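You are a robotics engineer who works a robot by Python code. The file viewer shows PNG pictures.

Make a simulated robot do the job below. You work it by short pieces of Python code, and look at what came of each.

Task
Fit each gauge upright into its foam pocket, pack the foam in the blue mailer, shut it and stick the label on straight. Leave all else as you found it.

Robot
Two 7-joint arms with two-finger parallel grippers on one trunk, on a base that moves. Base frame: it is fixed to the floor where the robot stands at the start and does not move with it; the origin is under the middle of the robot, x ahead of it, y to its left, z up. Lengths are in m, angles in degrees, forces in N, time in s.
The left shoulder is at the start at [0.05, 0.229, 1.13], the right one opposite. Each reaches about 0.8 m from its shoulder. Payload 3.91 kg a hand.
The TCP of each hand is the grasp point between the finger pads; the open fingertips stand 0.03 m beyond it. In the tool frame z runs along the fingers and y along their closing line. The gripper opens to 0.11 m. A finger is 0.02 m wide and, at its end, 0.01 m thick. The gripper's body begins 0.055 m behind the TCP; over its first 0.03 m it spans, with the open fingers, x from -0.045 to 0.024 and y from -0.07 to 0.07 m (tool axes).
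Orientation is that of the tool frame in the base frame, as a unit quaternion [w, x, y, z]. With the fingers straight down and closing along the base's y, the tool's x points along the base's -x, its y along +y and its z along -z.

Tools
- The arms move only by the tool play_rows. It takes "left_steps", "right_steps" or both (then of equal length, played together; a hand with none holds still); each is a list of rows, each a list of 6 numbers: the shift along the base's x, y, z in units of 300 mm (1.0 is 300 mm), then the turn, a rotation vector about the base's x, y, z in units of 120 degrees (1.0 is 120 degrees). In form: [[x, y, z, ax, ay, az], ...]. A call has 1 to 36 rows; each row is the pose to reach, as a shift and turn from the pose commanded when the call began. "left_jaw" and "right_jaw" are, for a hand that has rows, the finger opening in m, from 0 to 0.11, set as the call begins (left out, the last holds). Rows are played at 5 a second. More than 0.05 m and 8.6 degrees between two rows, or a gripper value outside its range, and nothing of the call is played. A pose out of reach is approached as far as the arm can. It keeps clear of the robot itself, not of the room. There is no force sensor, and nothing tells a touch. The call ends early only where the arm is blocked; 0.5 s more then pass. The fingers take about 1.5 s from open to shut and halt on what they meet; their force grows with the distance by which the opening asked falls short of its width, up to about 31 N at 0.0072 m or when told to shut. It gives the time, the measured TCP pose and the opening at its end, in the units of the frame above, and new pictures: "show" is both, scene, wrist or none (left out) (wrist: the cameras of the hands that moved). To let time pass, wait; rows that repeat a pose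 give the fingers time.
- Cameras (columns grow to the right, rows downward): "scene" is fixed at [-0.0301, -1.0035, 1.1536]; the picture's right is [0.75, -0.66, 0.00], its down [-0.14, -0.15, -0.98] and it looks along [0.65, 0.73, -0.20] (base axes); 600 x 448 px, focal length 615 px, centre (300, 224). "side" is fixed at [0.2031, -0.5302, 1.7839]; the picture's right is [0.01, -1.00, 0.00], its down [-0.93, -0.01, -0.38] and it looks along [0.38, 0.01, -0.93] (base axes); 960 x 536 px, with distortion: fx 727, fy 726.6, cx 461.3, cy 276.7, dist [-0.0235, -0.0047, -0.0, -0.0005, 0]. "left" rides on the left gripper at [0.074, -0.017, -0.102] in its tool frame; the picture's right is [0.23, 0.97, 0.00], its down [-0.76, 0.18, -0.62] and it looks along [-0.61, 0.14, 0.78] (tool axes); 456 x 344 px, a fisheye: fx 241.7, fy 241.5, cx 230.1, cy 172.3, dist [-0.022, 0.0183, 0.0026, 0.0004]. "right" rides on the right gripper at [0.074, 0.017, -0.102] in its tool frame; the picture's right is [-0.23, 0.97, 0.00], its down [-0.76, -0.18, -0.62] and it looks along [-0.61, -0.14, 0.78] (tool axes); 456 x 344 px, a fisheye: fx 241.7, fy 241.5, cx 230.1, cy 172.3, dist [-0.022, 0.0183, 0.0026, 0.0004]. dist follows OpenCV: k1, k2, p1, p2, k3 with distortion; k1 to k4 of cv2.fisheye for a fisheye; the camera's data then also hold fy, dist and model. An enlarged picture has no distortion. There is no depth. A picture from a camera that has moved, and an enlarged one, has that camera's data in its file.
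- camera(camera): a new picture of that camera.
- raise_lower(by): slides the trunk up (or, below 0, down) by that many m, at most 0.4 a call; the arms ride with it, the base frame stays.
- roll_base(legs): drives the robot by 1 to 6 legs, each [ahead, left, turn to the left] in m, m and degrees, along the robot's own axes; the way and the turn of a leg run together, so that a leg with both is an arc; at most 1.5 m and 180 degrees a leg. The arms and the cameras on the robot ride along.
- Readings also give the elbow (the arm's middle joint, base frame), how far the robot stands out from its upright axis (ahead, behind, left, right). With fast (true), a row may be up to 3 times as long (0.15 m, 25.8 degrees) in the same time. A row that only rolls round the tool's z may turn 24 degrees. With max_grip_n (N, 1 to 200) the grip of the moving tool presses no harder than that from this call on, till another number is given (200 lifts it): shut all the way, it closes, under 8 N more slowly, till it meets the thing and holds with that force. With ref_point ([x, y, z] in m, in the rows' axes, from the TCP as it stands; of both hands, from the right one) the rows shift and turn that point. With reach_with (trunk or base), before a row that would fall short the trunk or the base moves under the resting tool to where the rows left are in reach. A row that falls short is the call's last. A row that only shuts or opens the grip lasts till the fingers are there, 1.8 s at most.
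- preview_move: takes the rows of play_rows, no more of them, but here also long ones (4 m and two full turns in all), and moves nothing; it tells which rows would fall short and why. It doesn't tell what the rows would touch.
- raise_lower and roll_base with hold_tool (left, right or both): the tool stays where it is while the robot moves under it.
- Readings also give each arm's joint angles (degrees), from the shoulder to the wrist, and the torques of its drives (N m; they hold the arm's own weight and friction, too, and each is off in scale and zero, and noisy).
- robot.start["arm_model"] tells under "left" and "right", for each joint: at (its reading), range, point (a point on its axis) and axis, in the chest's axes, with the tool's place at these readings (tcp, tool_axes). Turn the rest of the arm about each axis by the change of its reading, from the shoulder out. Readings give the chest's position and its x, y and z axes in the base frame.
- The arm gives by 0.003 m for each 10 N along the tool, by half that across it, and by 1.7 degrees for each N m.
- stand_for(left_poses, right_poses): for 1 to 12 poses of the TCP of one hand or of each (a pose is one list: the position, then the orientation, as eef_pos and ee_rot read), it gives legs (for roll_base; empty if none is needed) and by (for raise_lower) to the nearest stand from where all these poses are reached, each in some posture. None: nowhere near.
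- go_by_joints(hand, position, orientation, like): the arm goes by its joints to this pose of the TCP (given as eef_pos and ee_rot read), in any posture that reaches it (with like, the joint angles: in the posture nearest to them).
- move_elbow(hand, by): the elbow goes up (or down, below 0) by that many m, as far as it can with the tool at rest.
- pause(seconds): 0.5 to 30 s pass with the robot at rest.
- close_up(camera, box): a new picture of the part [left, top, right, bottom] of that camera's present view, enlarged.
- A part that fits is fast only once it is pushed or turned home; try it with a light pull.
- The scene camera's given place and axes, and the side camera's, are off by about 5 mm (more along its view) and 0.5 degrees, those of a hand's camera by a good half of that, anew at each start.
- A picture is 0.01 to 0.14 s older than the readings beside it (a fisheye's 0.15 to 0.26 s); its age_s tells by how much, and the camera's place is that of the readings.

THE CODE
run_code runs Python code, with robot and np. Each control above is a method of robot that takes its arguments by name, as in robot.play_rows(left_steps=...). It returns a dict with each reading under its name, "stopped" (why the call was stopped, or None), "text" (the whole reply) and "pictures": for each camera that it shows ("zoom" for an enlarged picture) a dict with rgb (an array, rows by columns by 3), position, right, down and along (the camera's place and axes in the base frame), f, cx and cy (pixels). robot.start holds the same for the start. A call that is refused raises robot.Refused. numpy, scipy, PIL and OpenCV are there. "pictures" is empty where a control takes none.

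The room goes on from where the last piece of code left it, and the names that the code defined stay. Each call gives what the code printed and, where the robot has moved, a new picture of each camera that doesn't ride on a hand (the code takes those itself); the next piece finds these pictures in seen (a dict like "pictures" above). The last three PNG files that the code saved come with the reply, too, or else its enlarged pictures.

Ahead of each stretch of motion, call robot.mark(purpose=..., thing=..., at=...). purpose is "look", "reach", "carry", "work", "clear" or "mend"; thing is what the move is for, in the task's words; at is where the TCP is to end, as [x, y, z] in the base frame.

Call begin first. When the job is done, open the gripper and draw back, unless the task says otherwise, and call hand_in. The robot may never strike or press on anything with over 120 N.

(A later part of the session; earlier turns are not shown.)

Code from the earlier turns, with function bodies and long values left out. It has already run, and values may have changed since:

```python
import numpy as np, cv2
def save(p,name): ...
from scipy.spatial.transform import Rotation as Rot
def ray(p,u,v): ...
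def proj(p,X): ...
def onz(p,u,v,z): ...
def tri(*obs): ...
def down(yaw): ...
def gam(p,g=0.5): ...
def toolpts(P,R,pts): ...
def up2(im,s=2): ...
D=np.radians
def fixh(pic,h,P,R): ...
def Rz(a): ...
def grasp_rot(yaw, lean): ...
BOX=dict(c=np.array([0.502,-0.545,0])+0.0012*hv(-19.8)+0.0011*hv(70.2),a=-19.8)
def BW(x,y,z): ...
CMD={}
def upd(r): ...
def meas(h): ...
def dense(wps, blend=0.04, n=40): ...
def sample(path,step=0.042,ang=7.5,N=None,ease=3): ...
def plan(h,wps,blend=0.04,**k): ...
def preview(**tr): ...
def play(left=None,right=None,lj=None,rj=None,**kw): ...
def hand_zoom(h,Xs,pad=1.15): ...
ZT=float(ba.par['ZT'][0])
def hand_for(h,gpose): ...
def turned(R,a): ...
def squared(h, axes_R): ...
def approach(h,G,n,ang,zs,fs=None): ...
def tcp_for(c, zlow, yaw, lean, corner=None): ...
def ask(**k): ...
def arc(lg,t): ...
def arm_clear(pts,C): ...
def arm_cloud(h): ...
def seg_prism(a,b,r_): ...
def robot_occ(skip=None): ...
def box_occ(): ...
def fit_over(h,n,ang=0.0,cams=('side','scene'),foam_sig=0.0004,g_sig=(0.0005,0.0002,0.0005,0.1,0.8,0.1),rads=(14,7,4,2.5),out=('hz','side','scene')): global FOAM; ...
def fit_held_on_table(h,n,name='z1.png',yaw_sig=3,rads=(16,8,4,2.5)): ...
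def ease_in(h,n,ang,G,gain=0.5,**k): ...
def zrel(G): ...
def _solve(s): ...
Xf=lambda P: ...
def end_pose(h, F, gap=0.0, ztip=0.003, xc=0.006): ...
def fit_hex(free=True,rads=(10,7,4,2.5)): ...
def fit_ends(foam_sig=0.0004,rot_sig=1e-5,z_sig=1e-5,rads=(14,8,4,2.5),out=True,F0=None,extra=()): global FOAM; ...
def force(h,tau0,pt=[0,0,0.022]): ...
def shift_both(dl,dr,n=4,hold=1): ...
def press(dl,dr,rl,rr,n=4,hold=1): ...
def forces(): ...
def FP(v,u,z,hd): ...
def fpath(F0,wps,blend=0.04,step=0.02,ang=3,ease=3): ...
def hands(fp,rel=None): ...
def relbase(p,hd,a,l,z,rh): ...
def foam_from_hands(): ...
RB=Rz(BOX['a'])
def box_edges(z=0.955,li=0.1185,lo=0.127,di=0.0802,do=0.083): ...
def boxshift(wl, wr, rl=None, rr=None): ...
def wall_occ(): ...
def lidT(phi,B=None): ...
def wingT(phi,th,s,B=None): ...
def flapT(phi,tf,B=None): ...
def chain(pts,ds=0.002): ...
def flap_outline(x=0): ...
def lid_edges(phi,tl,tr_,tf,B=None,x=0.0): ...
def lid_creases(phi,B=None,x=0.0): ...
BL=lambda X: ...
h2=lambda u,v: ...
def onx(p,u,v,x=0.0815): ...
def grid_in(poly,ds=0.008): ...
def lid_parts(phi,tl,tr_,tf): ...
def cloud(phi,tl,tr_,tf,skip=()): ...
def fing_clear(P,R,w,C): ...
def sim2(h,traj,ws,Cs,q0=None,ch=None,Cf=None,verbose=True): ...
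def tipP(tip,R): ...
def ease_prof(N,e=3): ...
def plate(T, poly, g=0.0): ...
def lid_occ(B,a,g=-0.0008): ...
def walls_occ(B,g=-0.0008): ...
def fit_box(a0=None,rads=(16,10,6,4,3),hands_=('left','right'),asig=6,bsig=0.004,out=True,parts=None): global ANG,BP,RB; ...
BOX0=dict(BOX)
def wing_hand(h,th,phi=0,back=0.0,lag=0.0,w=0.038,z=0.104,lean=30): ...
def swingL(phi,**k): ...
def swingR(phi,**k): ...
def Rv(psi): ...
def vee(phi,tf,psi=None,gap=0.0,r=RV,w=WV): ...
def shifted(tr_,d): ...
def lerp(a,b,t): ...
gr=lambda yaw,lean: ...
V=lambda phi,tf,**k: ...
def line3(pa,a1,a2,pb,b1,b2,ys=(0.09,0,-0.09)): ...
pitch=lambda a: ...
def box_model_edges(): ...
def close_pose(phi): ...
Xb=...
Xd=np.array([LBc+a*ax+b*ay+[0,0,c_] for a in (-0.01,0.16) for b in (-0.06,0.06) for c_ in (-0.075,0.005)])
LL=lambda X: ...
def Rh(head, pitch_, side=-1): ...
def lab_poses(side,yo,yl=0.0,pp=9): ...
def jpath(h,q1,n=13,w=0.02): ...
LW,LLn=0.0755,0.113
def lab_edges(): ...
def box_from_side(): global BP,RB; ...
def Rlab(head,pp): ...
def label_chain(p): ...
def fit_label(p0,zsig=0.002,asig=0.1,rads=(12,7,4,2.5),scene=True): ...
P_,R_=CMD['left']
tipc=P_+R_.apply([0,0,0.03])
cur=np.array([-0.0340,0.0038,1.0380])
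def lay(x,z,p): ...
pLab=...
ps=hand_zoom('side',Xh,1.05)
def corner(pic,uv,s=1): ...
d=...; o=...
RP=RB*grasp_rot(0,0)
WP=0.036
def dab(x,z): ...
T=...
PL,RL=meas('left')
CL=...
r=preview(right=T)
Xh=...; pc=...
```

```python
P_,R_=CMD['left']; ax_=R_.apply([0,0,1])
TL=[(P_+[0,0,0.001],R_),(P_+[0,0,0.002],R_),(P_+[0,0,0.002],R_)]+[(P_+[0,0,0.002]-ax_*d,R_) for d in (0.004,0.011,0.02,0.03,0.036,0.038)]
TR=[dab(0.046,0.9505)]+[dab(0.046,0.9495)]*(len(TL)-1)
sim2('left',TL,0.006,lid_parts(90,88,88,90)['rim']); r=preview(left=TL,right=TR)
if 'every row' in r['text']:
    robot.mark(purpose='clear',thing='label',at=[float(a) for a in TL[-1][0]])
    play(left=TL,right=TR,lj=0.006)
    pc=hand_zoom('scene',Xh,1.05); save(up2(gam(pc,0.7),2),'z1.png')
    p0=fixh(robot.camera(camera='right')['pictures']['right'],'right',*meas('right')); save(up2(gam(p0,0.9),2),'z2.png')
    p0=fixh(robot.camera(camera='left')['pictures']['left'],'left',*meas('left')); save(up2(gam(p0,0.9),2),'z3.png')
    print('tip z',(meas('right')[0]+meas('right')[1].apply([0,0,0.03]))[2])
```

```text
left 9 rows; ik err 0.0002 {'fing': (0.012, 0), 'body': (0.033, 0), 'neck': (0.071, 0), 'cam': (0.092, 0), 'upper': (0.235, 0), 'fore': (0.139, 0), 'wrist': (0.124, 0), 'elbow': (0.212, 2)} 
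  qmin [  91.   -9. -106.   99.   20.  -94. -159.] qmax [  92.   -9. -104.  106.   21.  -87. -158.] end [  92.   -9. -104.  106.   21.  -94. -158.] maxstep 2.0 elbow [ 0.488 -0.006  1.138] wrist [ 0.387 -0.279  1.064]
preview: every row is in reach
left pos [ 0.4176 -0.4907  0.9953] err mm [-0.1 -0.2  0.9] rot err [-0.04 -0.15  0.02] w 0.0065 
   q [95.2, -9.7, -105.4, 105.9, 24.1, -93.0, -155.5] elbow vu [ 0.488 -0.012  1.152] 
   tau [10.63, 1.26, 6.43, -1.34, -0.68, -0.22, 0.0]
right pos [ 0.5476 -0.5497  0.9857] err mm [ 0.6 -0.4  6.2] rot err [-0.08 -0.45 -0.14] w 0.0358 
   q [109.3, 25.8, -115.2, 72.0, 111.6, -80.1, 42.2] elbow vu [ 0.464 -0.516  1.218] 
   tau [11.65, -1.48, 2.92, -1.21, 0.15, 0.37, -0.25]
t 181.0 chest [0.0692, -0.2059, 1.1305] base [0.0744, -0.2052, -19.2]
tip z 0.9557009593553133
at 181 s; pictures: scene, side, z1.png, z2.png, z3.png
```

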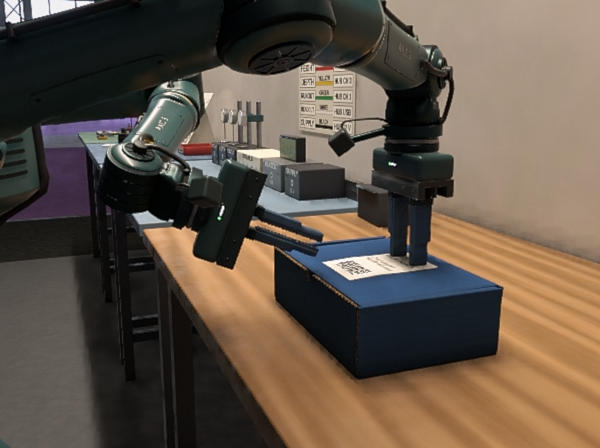

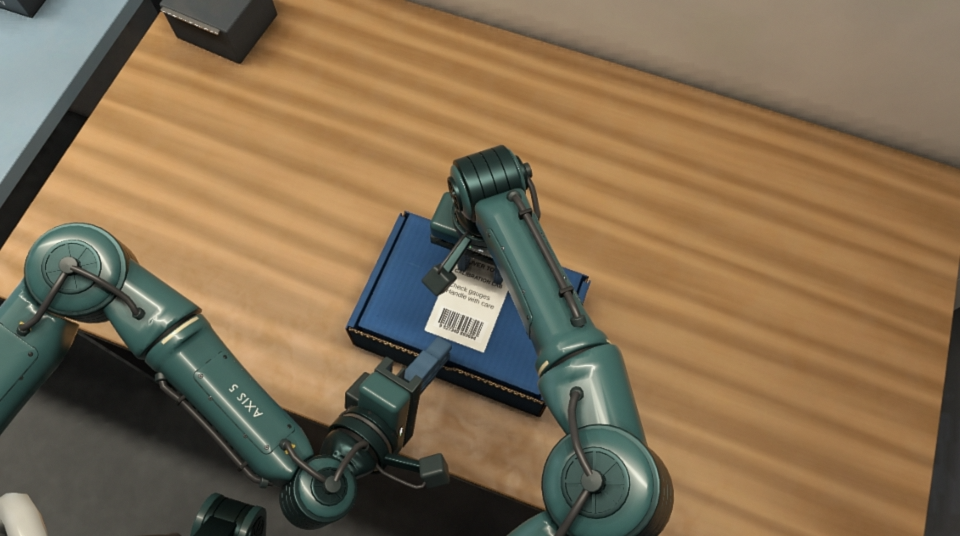

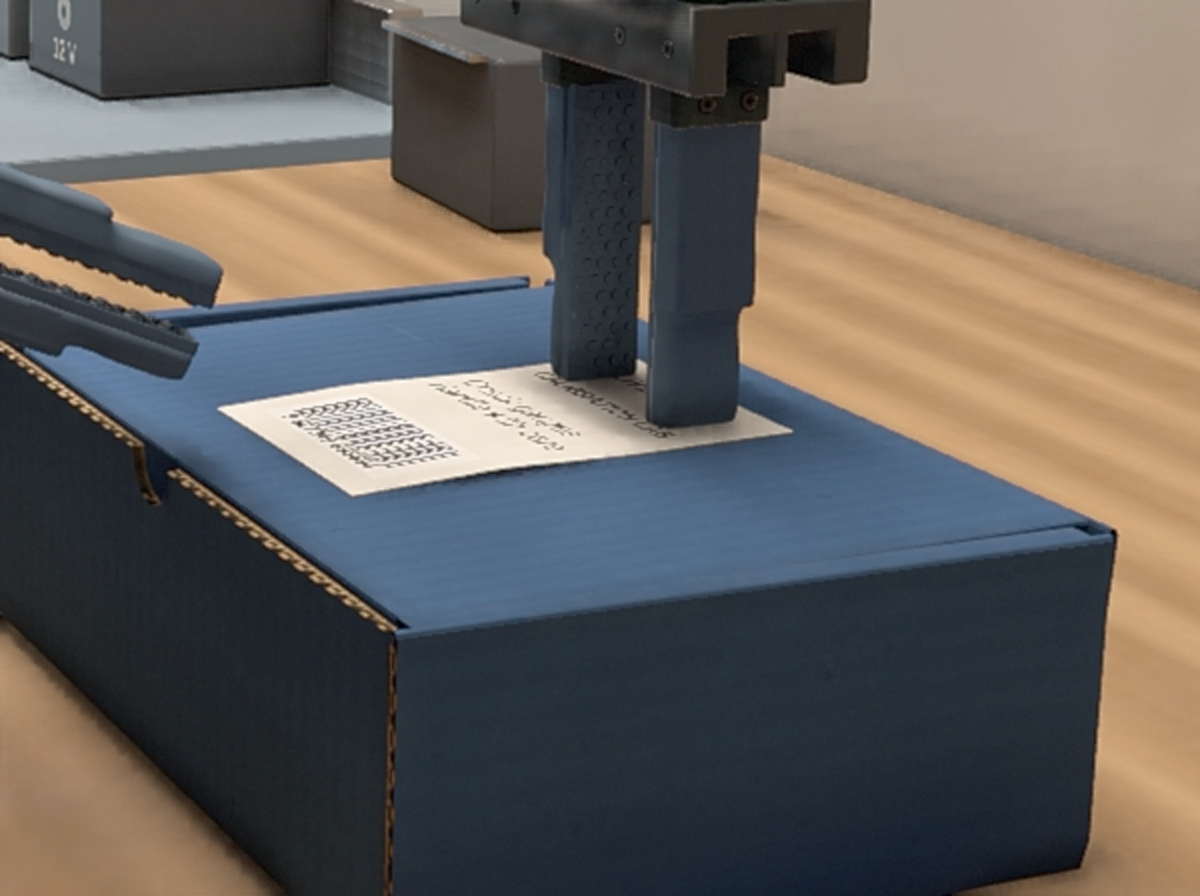

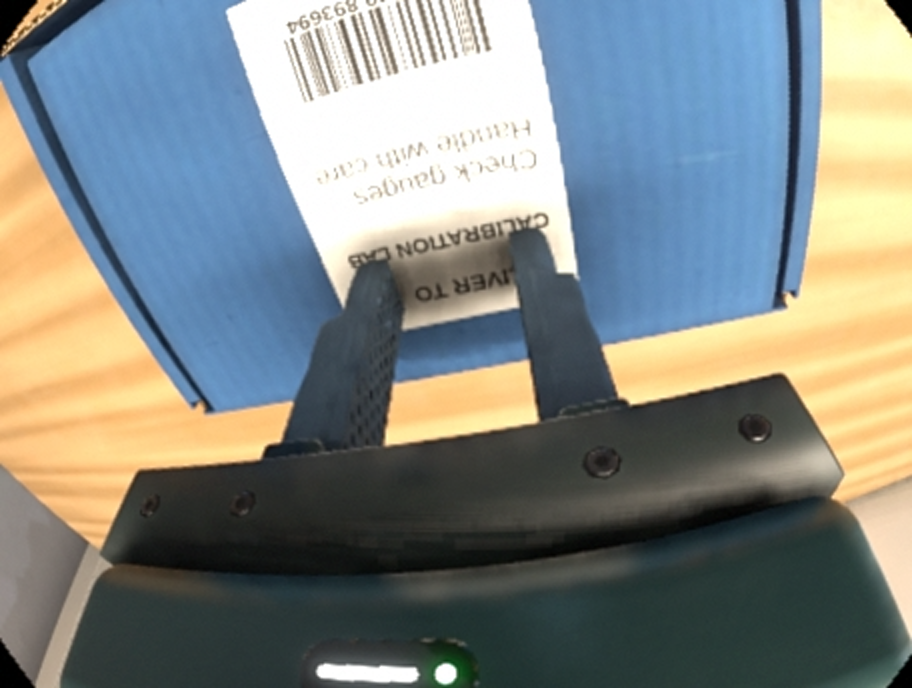

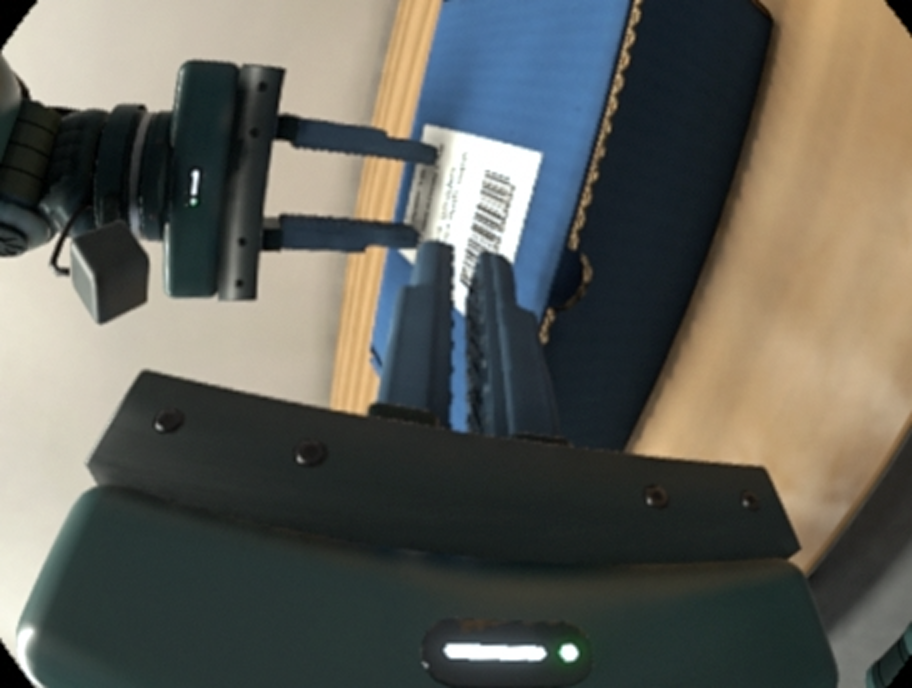

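```python
P_,R_=CMD['left']; tl=BL(P_+R_.apply([0,0,0.03]))
TL=plan('left',[tipP(BW(tl[0]-0.012,0.10,1.03),R_),tipP(BW(-0.085,0.25,1.06),R_)],blend=0.05,step=0.04,ease=2)
seq=[(0.046,0.9495),(0.046,0.953),(0.044,0.961),(0.026,0.967),(0.008,0.963),(0.004,0.956),(0.004,0.950),(0.004,0.9475),(0.004,0.9475),(0.004,0.9475),(0.004,0.953),(0.002,0.960),(-0.014,0.965),(-0.029,0.961),(-0.031,0.954),(-0.031,0.948),(-0.031,0.9455),(-0.031,0.9455),(-0.031,0.9455)]
TR=[dab(*a) for a in seq]; TL+=[TL[-1]]*(len(TR)-len(TL))
def lcloud(P,R): return toolpts(P,R,[[x,y,z] for x in (-0.045,-0.024,0,0.024) for y in (-0.05,0,0.05) for z in (-0.055,-0.085,-0.115)]+[[x,y,z] for x in (-0.01,0.01) for y in (-0.017,0.017) for z in (-0.05,-0.02,0.01,0.03)]+[[x,y,z] for x in (0.06,0.085,0.11) for y in (-0.04,0.005) for z in (-0.09,-0.145)]+[[0.05*np.cos(a),0.05*np.sin(a),z] for a in np.linspace(0,6.28,9) for z in (-0.13,-0.17,-0.21)])
sim2('right',TR,WP,lambda i: lcloud(*TL[i])); sim2('left',TL,0.006,lid_parts(90,88,88,90)['rim']); r=preview(left=TL,right=TR)
if 'every row' in r['text']:
    robot.mark(purpose='work',thing='label',at=[float(a) for a in TR[-1][0]])
    play(left=TL,right=TR)
    pc=hand_zoom('scene',Xh,1.05); save(up2(gam(pc,0.7),2),'z1.png')
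    p0=fixh(robot.camera(camera='right')['pictures']['right'],'right',*meas('right')); save(up2(gam(p0,0.9),2),'z2.png')
    print('tip z',(meas('right')[0]+meas('right')[1].apply([0,0,0.03]))[2])
```

```text
right 19 rows; ik err 0.0001 {'fing': (0.097, 0), 'body': (0.089, 0), 'neck': (0.105, 0), 'cam': (0.056, 1), 'upper': (0.09, 0), 'fore': (0.115, 0), 'wrist': (0.134, 1), 'elbow': (0.114, 0)} 
  qmin [ 109.   25. -117.   71.  109.  -81.   42.] qmax [ 115.   34. -115.   95.  112.  -76.   55.] end [ 114.   34. -117.   95.  109.  -76.   55.] maxstep 6.0 elbow [ 0.434 -0.558  1.23 ] wrist [ 0.623 -0.333  1.165]
left 19 rows; ik err 0.0229 {'fing': (0.025, 0), 'body': (0.076, 0), 'neck': (0.114, 0), 'cam': (0.135, 0), 'upper': (0.262, 0), 'fore': (0.176, 0), 'wrist': (0.166, 0), 'elbow': (0.236, 0)} 
  qmin [  96.   -7. -105.  110.   24.  -95. -170.] qmax [ 106.   42.  -99.  142.   28.  -82. -155.] end [ 103.   42.  -99.  142.   28.  -82. -170.] maxstep 8.0 elbow [0.419 0.253 1.183] wrist [ 0.395 -0.044  1.145]
preview: left hand would fall short: row 7, 8, 9, 10, 11, 12, 13, 14, 15, 16, 17, 18, 19 (row 7: joint 4 at its end (1 is at the shoulder); short by 0.017 m and 0.0 degrees; the last pose is in reach with the trunk moved by -0.1 m; with reach_with the robot looks for a place from which the rows are in reach)
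at 181 s; pictures: scene, side
```

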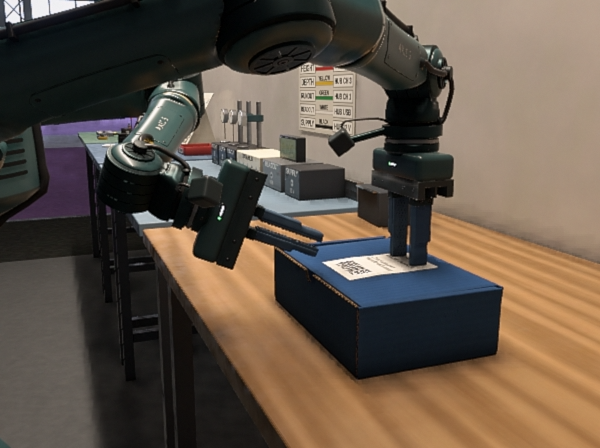

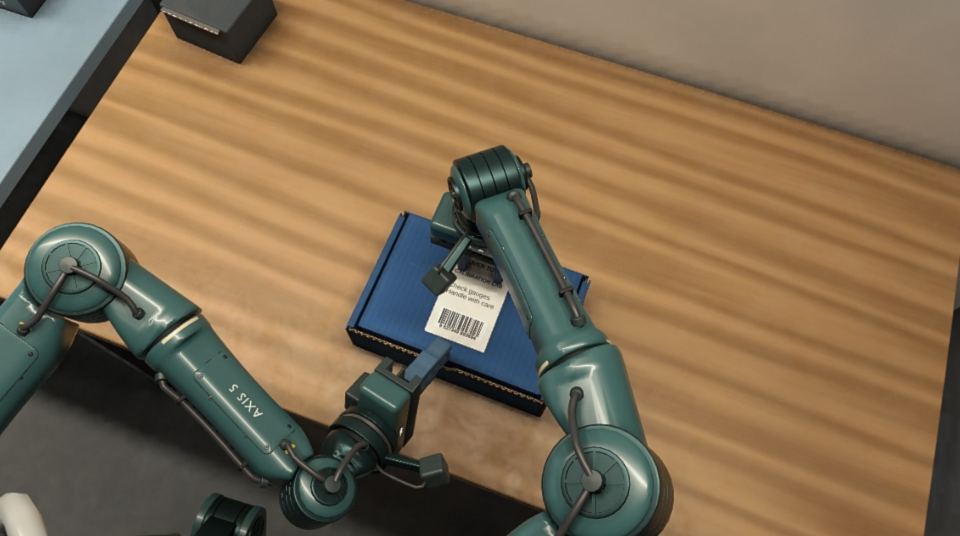

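```python
TL=plan('left',[tipP(BW(tl[0]-0.005,0.10,1.03),R_),tipP(BW(-0.02,0.26,1.05),Rz(-8)*R_)],blend=0.05,step=0.04,ease=2)
TL+=[TL[-1]]*(len(TR)-len(TL))
sim2('right',TR,WP,lambda i: lcloud(*TL[i])); sim2('left',TL,0.006,lid_parts(90,88,88,90)['rim']); r=preview(left=TL,right=TR)
if 'every row' in r['text']:
    robot.mark(purpose='work',thing='label',at=[float(a) for a in TR[-1][0]])
    play(left=TL,right=TR)
    pc=hand_zoom('scene',Xh,1.05); save(up2(gam(pc,0.7),2),'z1.png')
    p0=fixh(robot.camera(camera='right')['pictures']['right'],'right',*meas('right')); save(up2(gam(p0,0.9),2),'z2.png')
    print('tip z',(meas('right')[0]+meas('right')[1].apply([0,0,0.03]))[2])
```

```text
right 19 rows; ik err 0.0001 {'fing': (0.096, 0), 'body': (0.088, 1), 'neck': (0.104, 0), 'cam': (0.054, 1), 'upper': (0.091, 0), 'fore': (0.114, 0), 'wrist': (0.131, 1), 'elbow': (0.114, 0)} 
  qmin [ 109.   25. -117.   71.  109.  -81.   42.] qmax [ 115.   34. -115.   95.  112.  -76.   55.] end [ 114.   34. -117.   95.  109.  -76.   55.] maxstep 6.0 elbow [ 0.434 -0.558  1.23 ] wrist [ 0.623 -0.333  1.165]
left 19 rows; ik err 0.0001 {'fing': (0.026, 0), 'body': (0.075, 0), 'neck': (0.113, 0), 'cam': (0.134, 0), 'upper': (0.263, 0), 'fore': (0.176, 0), 'wrist': (0.166, 0), 'elbow': (0.238, 0)} 
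  qmin [  96.   -6. -117.  110.   21.  -94. -170.] qmax [ 115.   49. -103.  135.   26.  -55. -156.] end [ 115.   49. -117.  135.   21.  -55. -170.] maxstep 11.0 elbow [0.38  0.284 1.212] wrist [0.448 0.003 1.131]
preview: every row is in reach
left pos [ 0.5566 -0.2662  1.0613] err mm [ 1.1 -1.2  0.3] rot err [-0.48 -0.11  0.15] w 0.0065 
   q [119.8, 47.0, -122.6, 134.8, 19.6, -53.9, -164.2] elbow vu [0.383 0.275 1.233] 
   tau [10.05, -1.4, 6.12, -1.61, -0.37, -0.12, -0.06]
right pos [ 0.4744 -0.5216  0.9832] err mm [-0.5  0.6  7.7] rot err [-0.22 -0.54 -0.03] w 0.0359 
   q [114.1, 35.0, -116.0, 95.4, 108.6, -77.1, 55.4] elbow vu [ 0.435 -0.56   1.231] 
   tau [8.77, -2.01, 2.34, -0.03, 0.15, 0.73, -0.16]
t 184.9 chest [0.0712, -0.206, 1.132] base [0.0743, -0.2052, -19.2]
tip z 0.9532015594962827
at 185 s; pictures: scene, side, z1.png, z2.png
```

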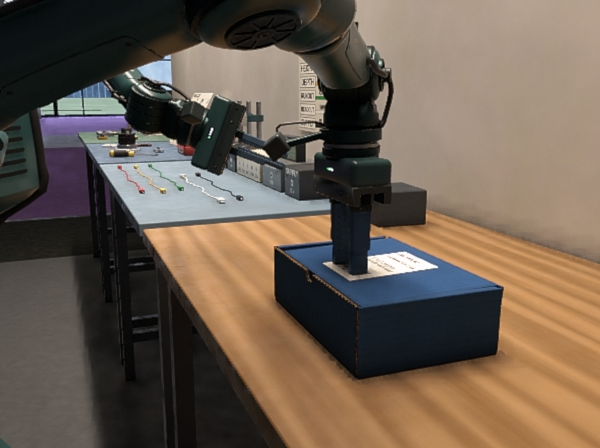

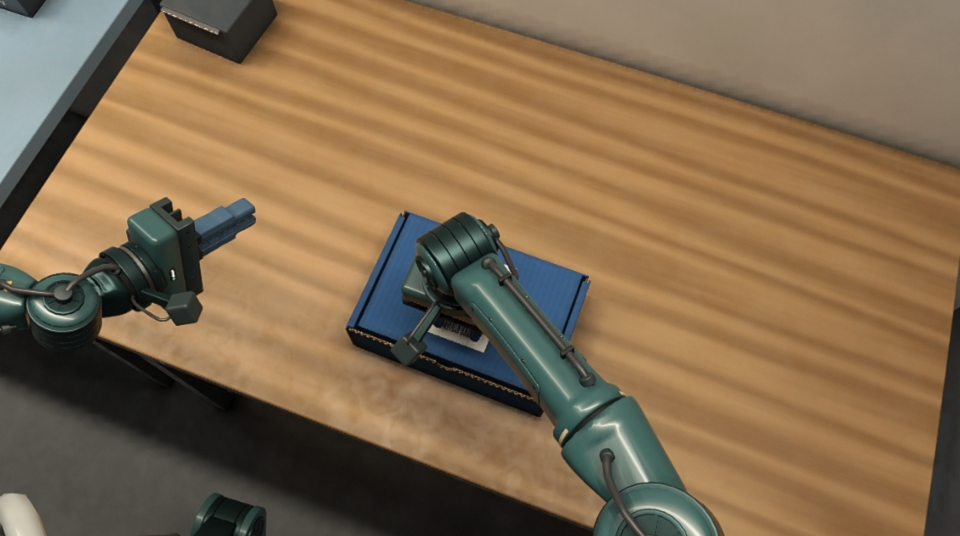

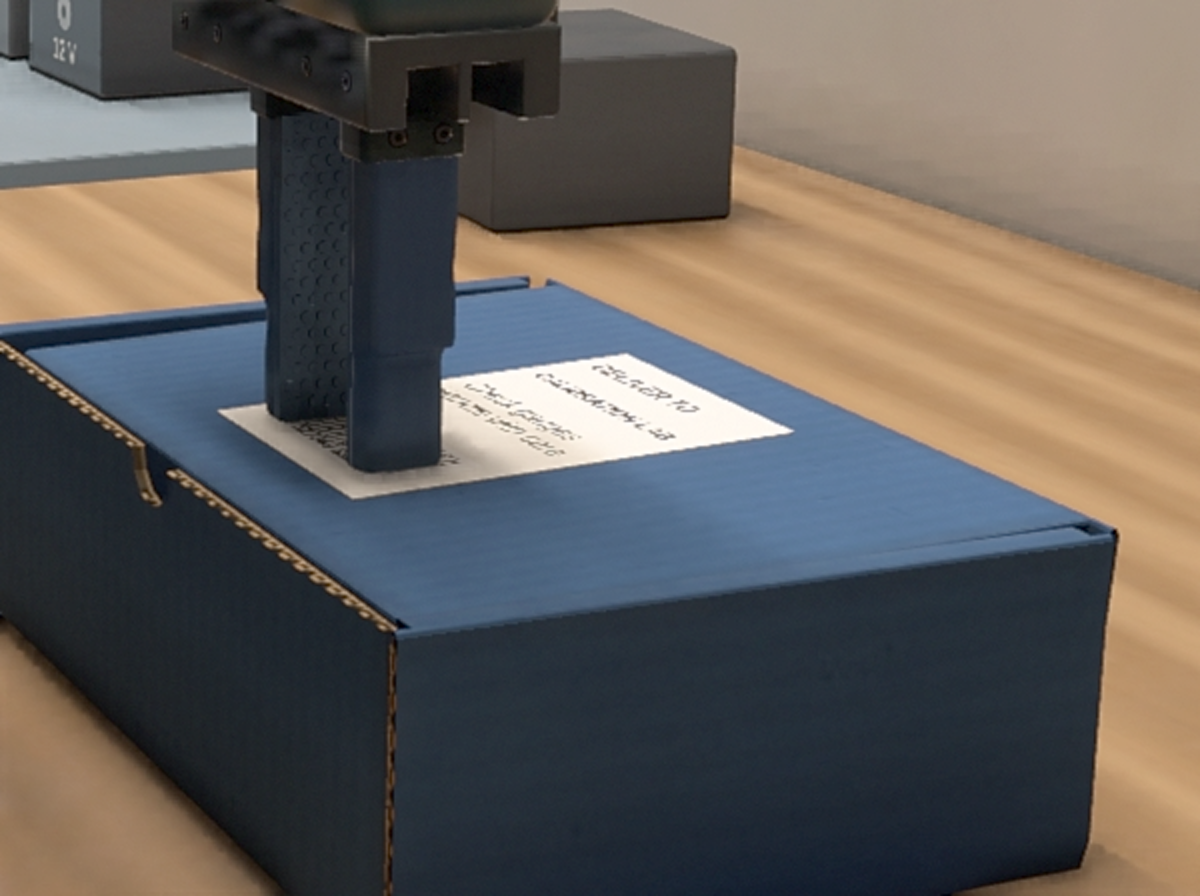

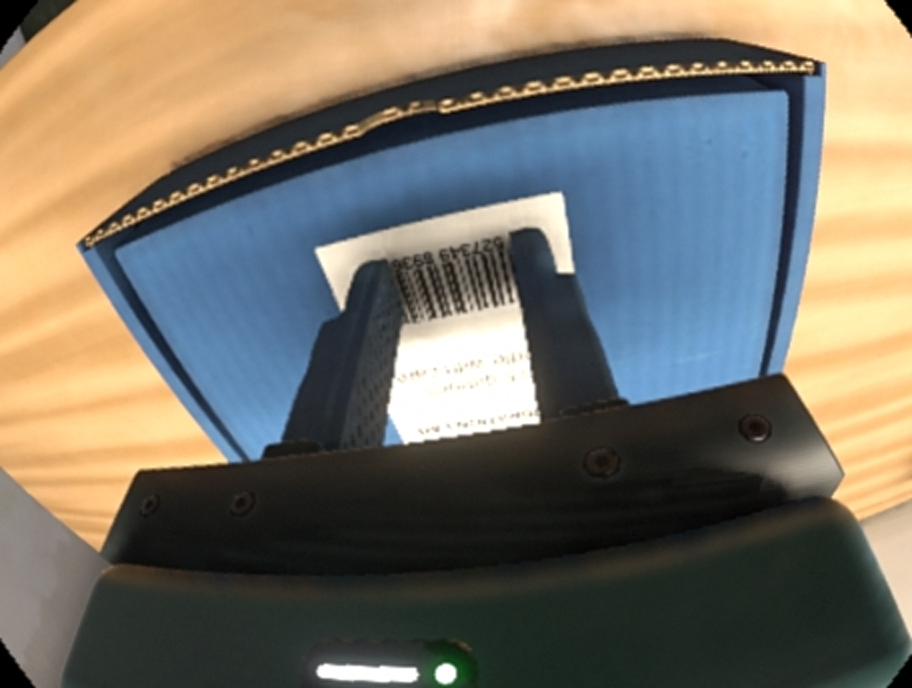

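```python
END=tipP(BW(-0.04,-0.26,1.08),RB*down(15))
T1=[dab(-0.031,z) for z in (0.951,0.962,0.978)]
robot.mark(purpose='clear',thing='label',at=[float(a) for a in END[0]])
T2=sample(dense([T1[-1],tipP(BW(-0.033,-0.02,1.05),RP),END],0.05),step=0.042,ease=2)
sim2('right',T1+T2,0.11,lid_parts(90,88,88,90)['rim']); r=preview(right=T1+T2)
if 'every row' in r['text']:
    play(right=T1)
    play(right=T2,left=[CMD['left']]*len(T2),lj=0.11,rj=0.11)
    pic,Xe=box_from_side()
    pLab=fit_label(np.array([-0.0485,0.001,0.953,D(0.3),0,D(-1.7),D(-1.7),D(-1.7)]),zsig=0.0007,asig=0.01,rads=(12,6,3,2.5),scene=False)
    pc=hand_zoom('scene',Xb,1.05); save(up2(gam(pc,0.7),2),'z2.png')
    ps=hand_zoom('side',Xb,1.0); save(gam(ps,0.8),'z3.png')
```

```text
right 12 rows; ik err 0.0002 {'fing': (0.039, 0), 'body': (0.085, 0), 'neck': (0.114, 0), 'cam': (0.108, 0), 'upper': (0.277, 0), 'fore': (0.184, 0), 'wrist': (0.169, 0), 'elbow': (0.244, 0)} 
  qmin [ 114.   35. -116.   80.  106. -103.    3.] qmax [ 129.   61. -112.   95.  115.  -77.   55.] end [ 129.   61. -115.   80.  106. -103.    3.] maxstep 8.0 elbow [ 0.325 -0.66   1.229] wrist [ 0.609 -0.593  1.3  ]
preview: every row is in reach
right pos [ 0.4752 -0.5222  1.01  ] err mm [ 0.3 -0.   2. ] rot err [ 0.11 -0.02 -0.03] w 0.0362 
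   q [116.1, 35.1, -113.9, 94.2, 110.7, -80.8, 54.4] elbow vu [ 0.43  -0.56   1.239] 
   tau [14.07, -1.26, 5.83, -1.91, 0.07, -0.02, -0.25]
t 185.9 chest [0.0711, -0.2067, 1.1324] base [0.0744, -0.2052, -19.2]
left pos [ 0.5577 -0.2669  1.061 ] err mm [ 2.2 -1.9  0. ] rot err [-0.48  0.06  0.14] w 0.11 
   q [120.3, 47.1, -122.5, 134.8, 20.1, -53.8, -164.4] elbow vu [0.381 0.277 1.233] 
   tau [9.85, -1.4, 6.34, -1.77, -0.45, -0.14, -0.06]
right pos [ 0.3723 -0.7629  1.1111] err mm [-2.4  0.4  1.1] rot err [ 0.23 -0.01 -0.14] w 0.1095 
   q [129.2, 61.5, -114.7, 80.4, 106.1, -103.3, 3.4] elbow vu [ 0.323 -0.662  1.227] 
   tau [11.66, -6.16, 5.67, -1.04, 0.01, -0.04, -0.2]
t 188.5 chest [0.0717, -0.2063, 1.1286] base [0.0744, -0.2052, -19.2]
{'side': (276, 0.08)} box moved [-2. -0.  0.] heading -20.58
{'side': (250, 0.12)} near edge mm [-48.5   0.1 955. ] yaw,roll,slopes [ 0.29  0.26 -2.65 -2.32 -2.29] sd yaw 0.05
at 189 s; pictures: scene, side, z1.png, z2.png, z3.png
```

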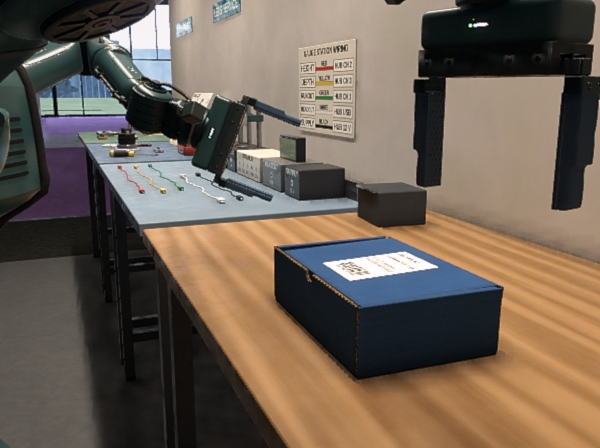

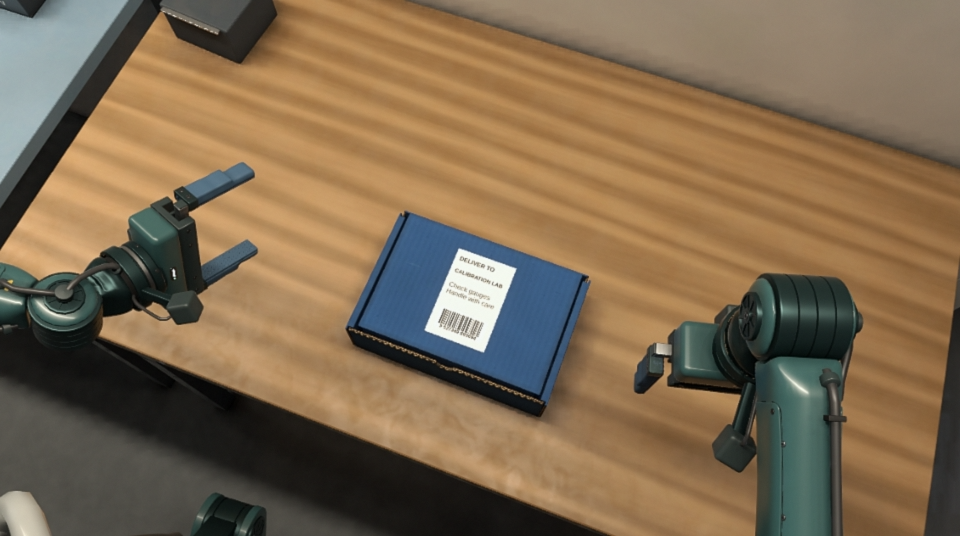

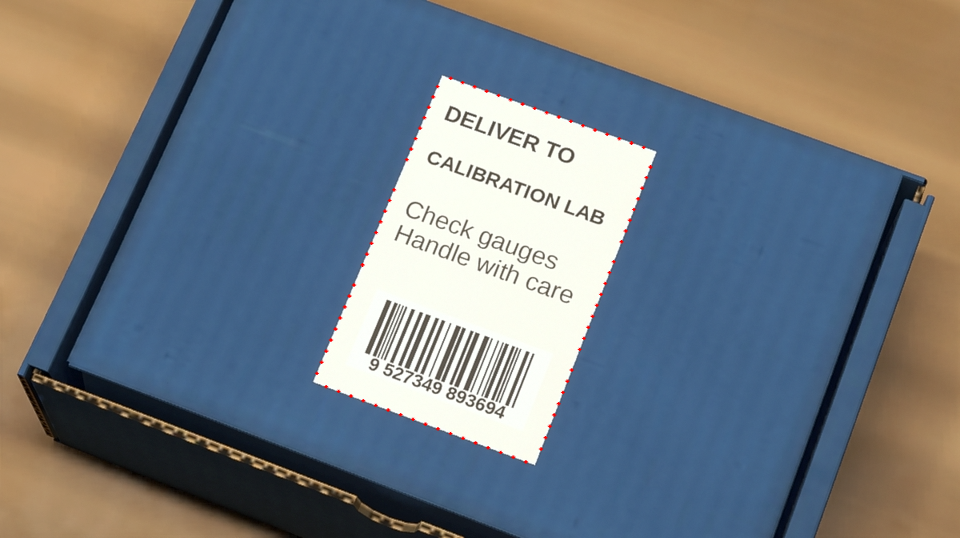

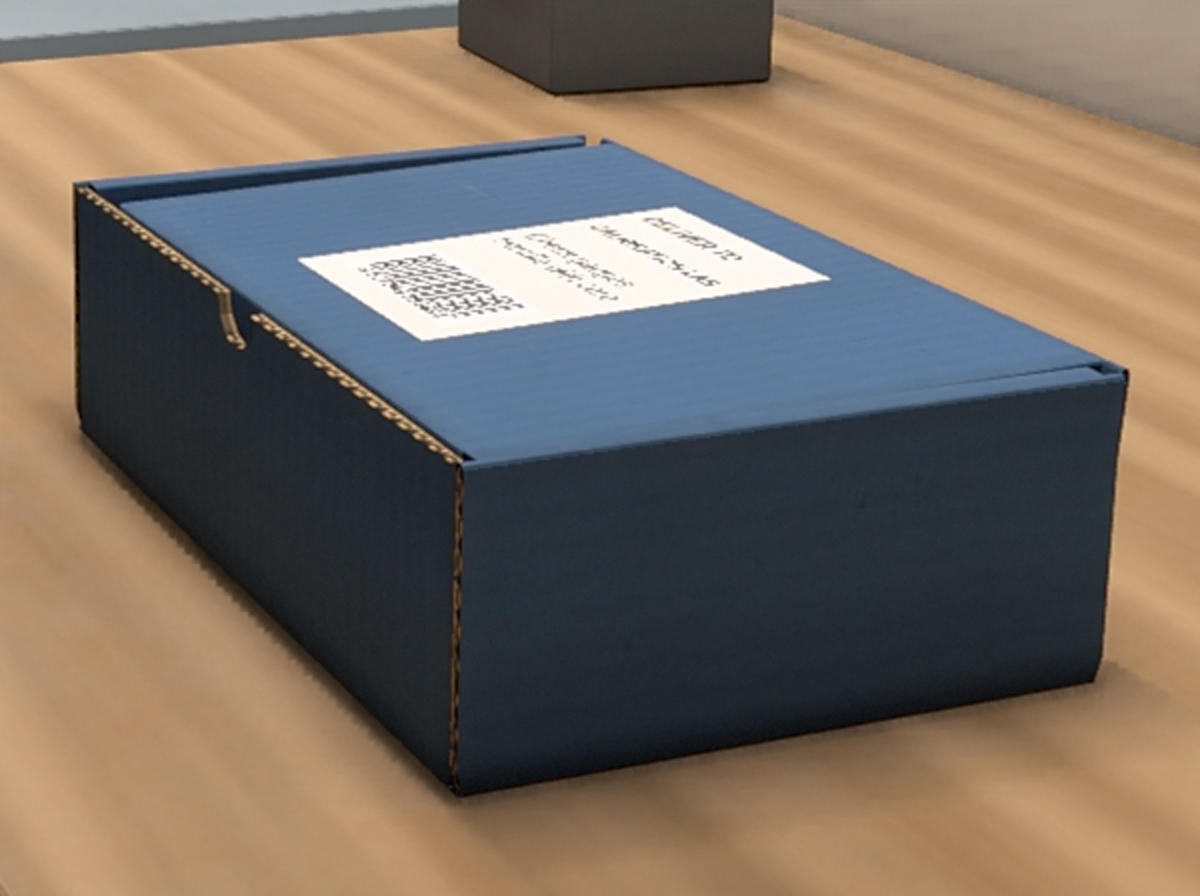

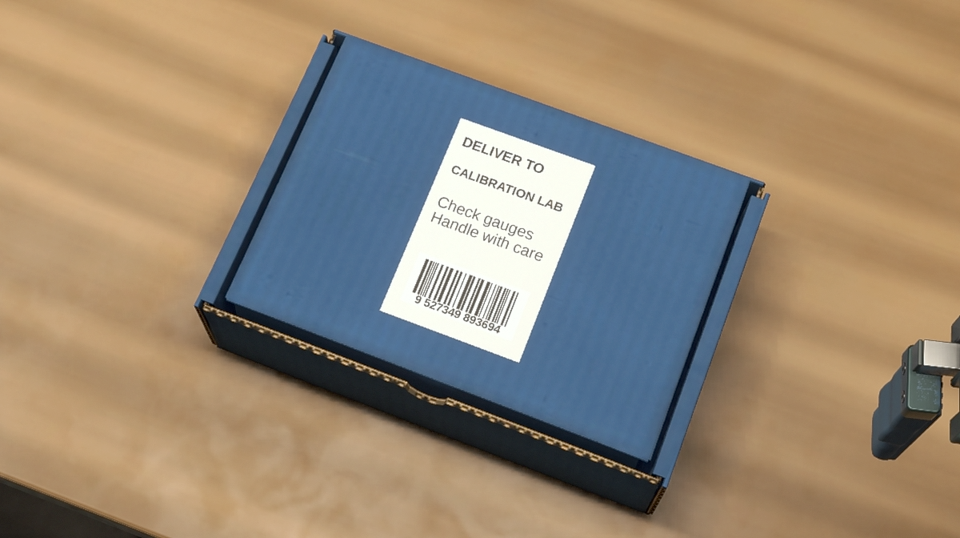

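```python
a0=pc['rgb'].astype(float); upd(robot.pause(seconds=4))
pc3=hand_zoom('scene',Xb,1.05); save(up2(gam(pc3,0.7),2),'z1.png')
print('lid FL',(BL(tri((pc3,*h2(118,205)),(ps,226,299))[0])*1000).round(1))
if pc3['rgb'].shape==a0.shape:
    d=np.abs(cv2.GaussianBlur(pc3['rgb'].astype(float)-a0,(0,0),1.5)).mean(2); print('picture change mean/max',d.mean().round(2),d.max().round(1))
print('mailer total shift mm',((BOX['c']-BOX0['c'])*1000).round(1),'turn',round(BOX['a']-BOX0['a'],2))
ps4=hand_zoom('side',Xd,1.0); print('dispenser corner',LL(onz(ps4,650,388,ZT)).round(1)); save(gam(ps4,0.8),'z2.png')
```

```text
lid FL [-71.2 114.  950.9]
picture change mean/max 0.28 2.4
mailer total shift mm [-1.8 11.   0. ] turn -0.78
dispenser corner [ 34.4 -57.3 -74.5]
at 193 s; pictures: scene, side, z1.png, z2.png
```

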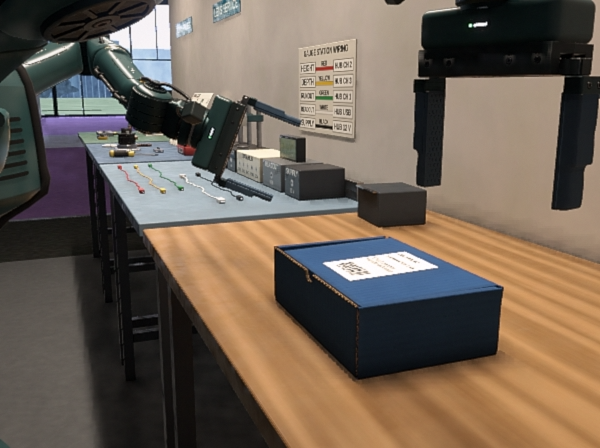

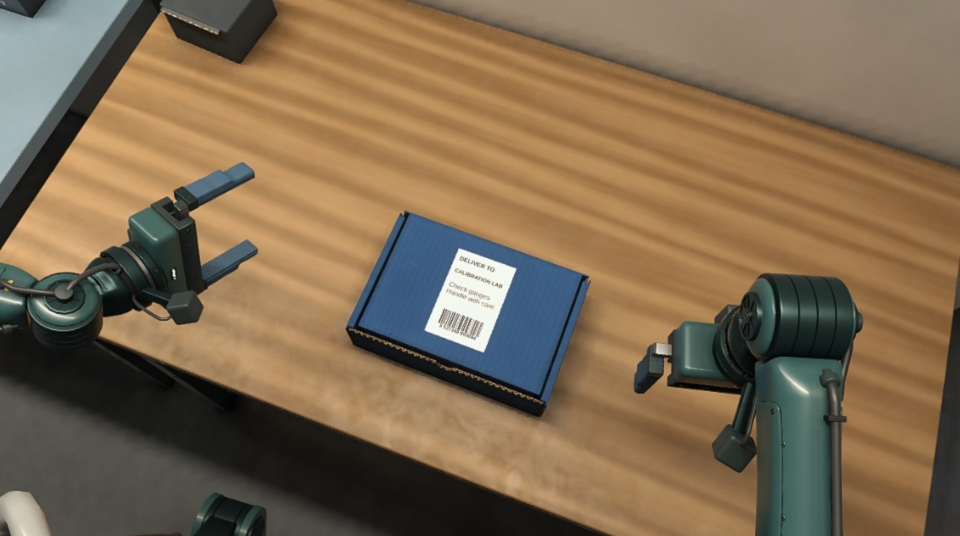

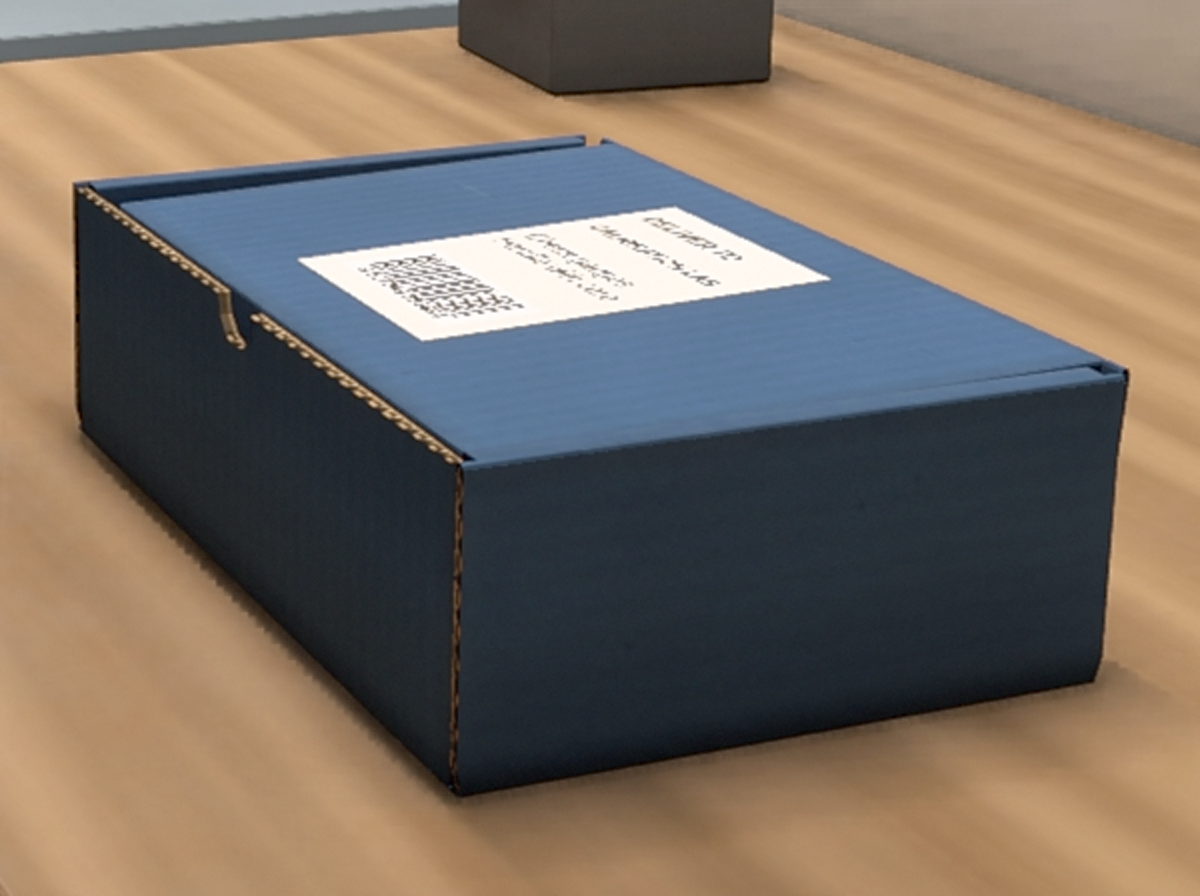

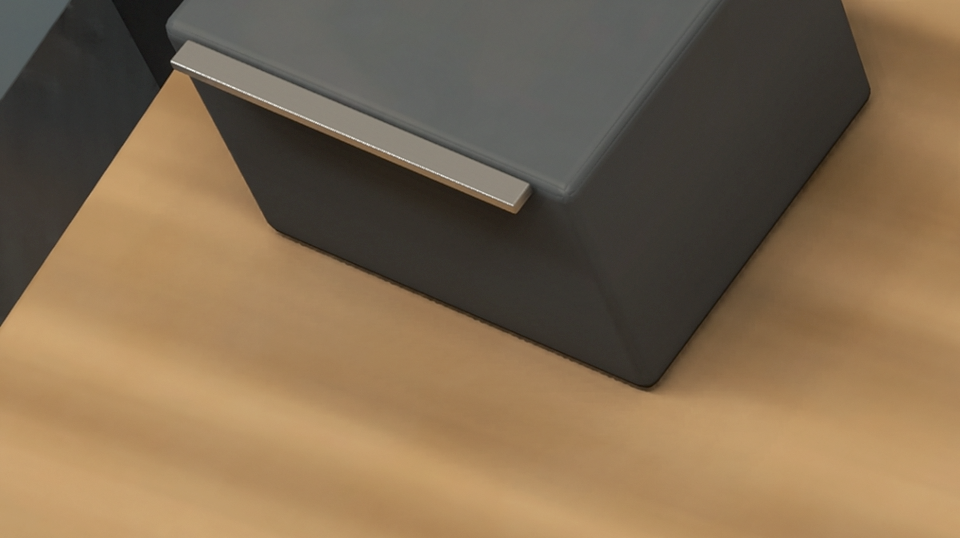

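Request:
hand_in()

```text
Handed in.
```

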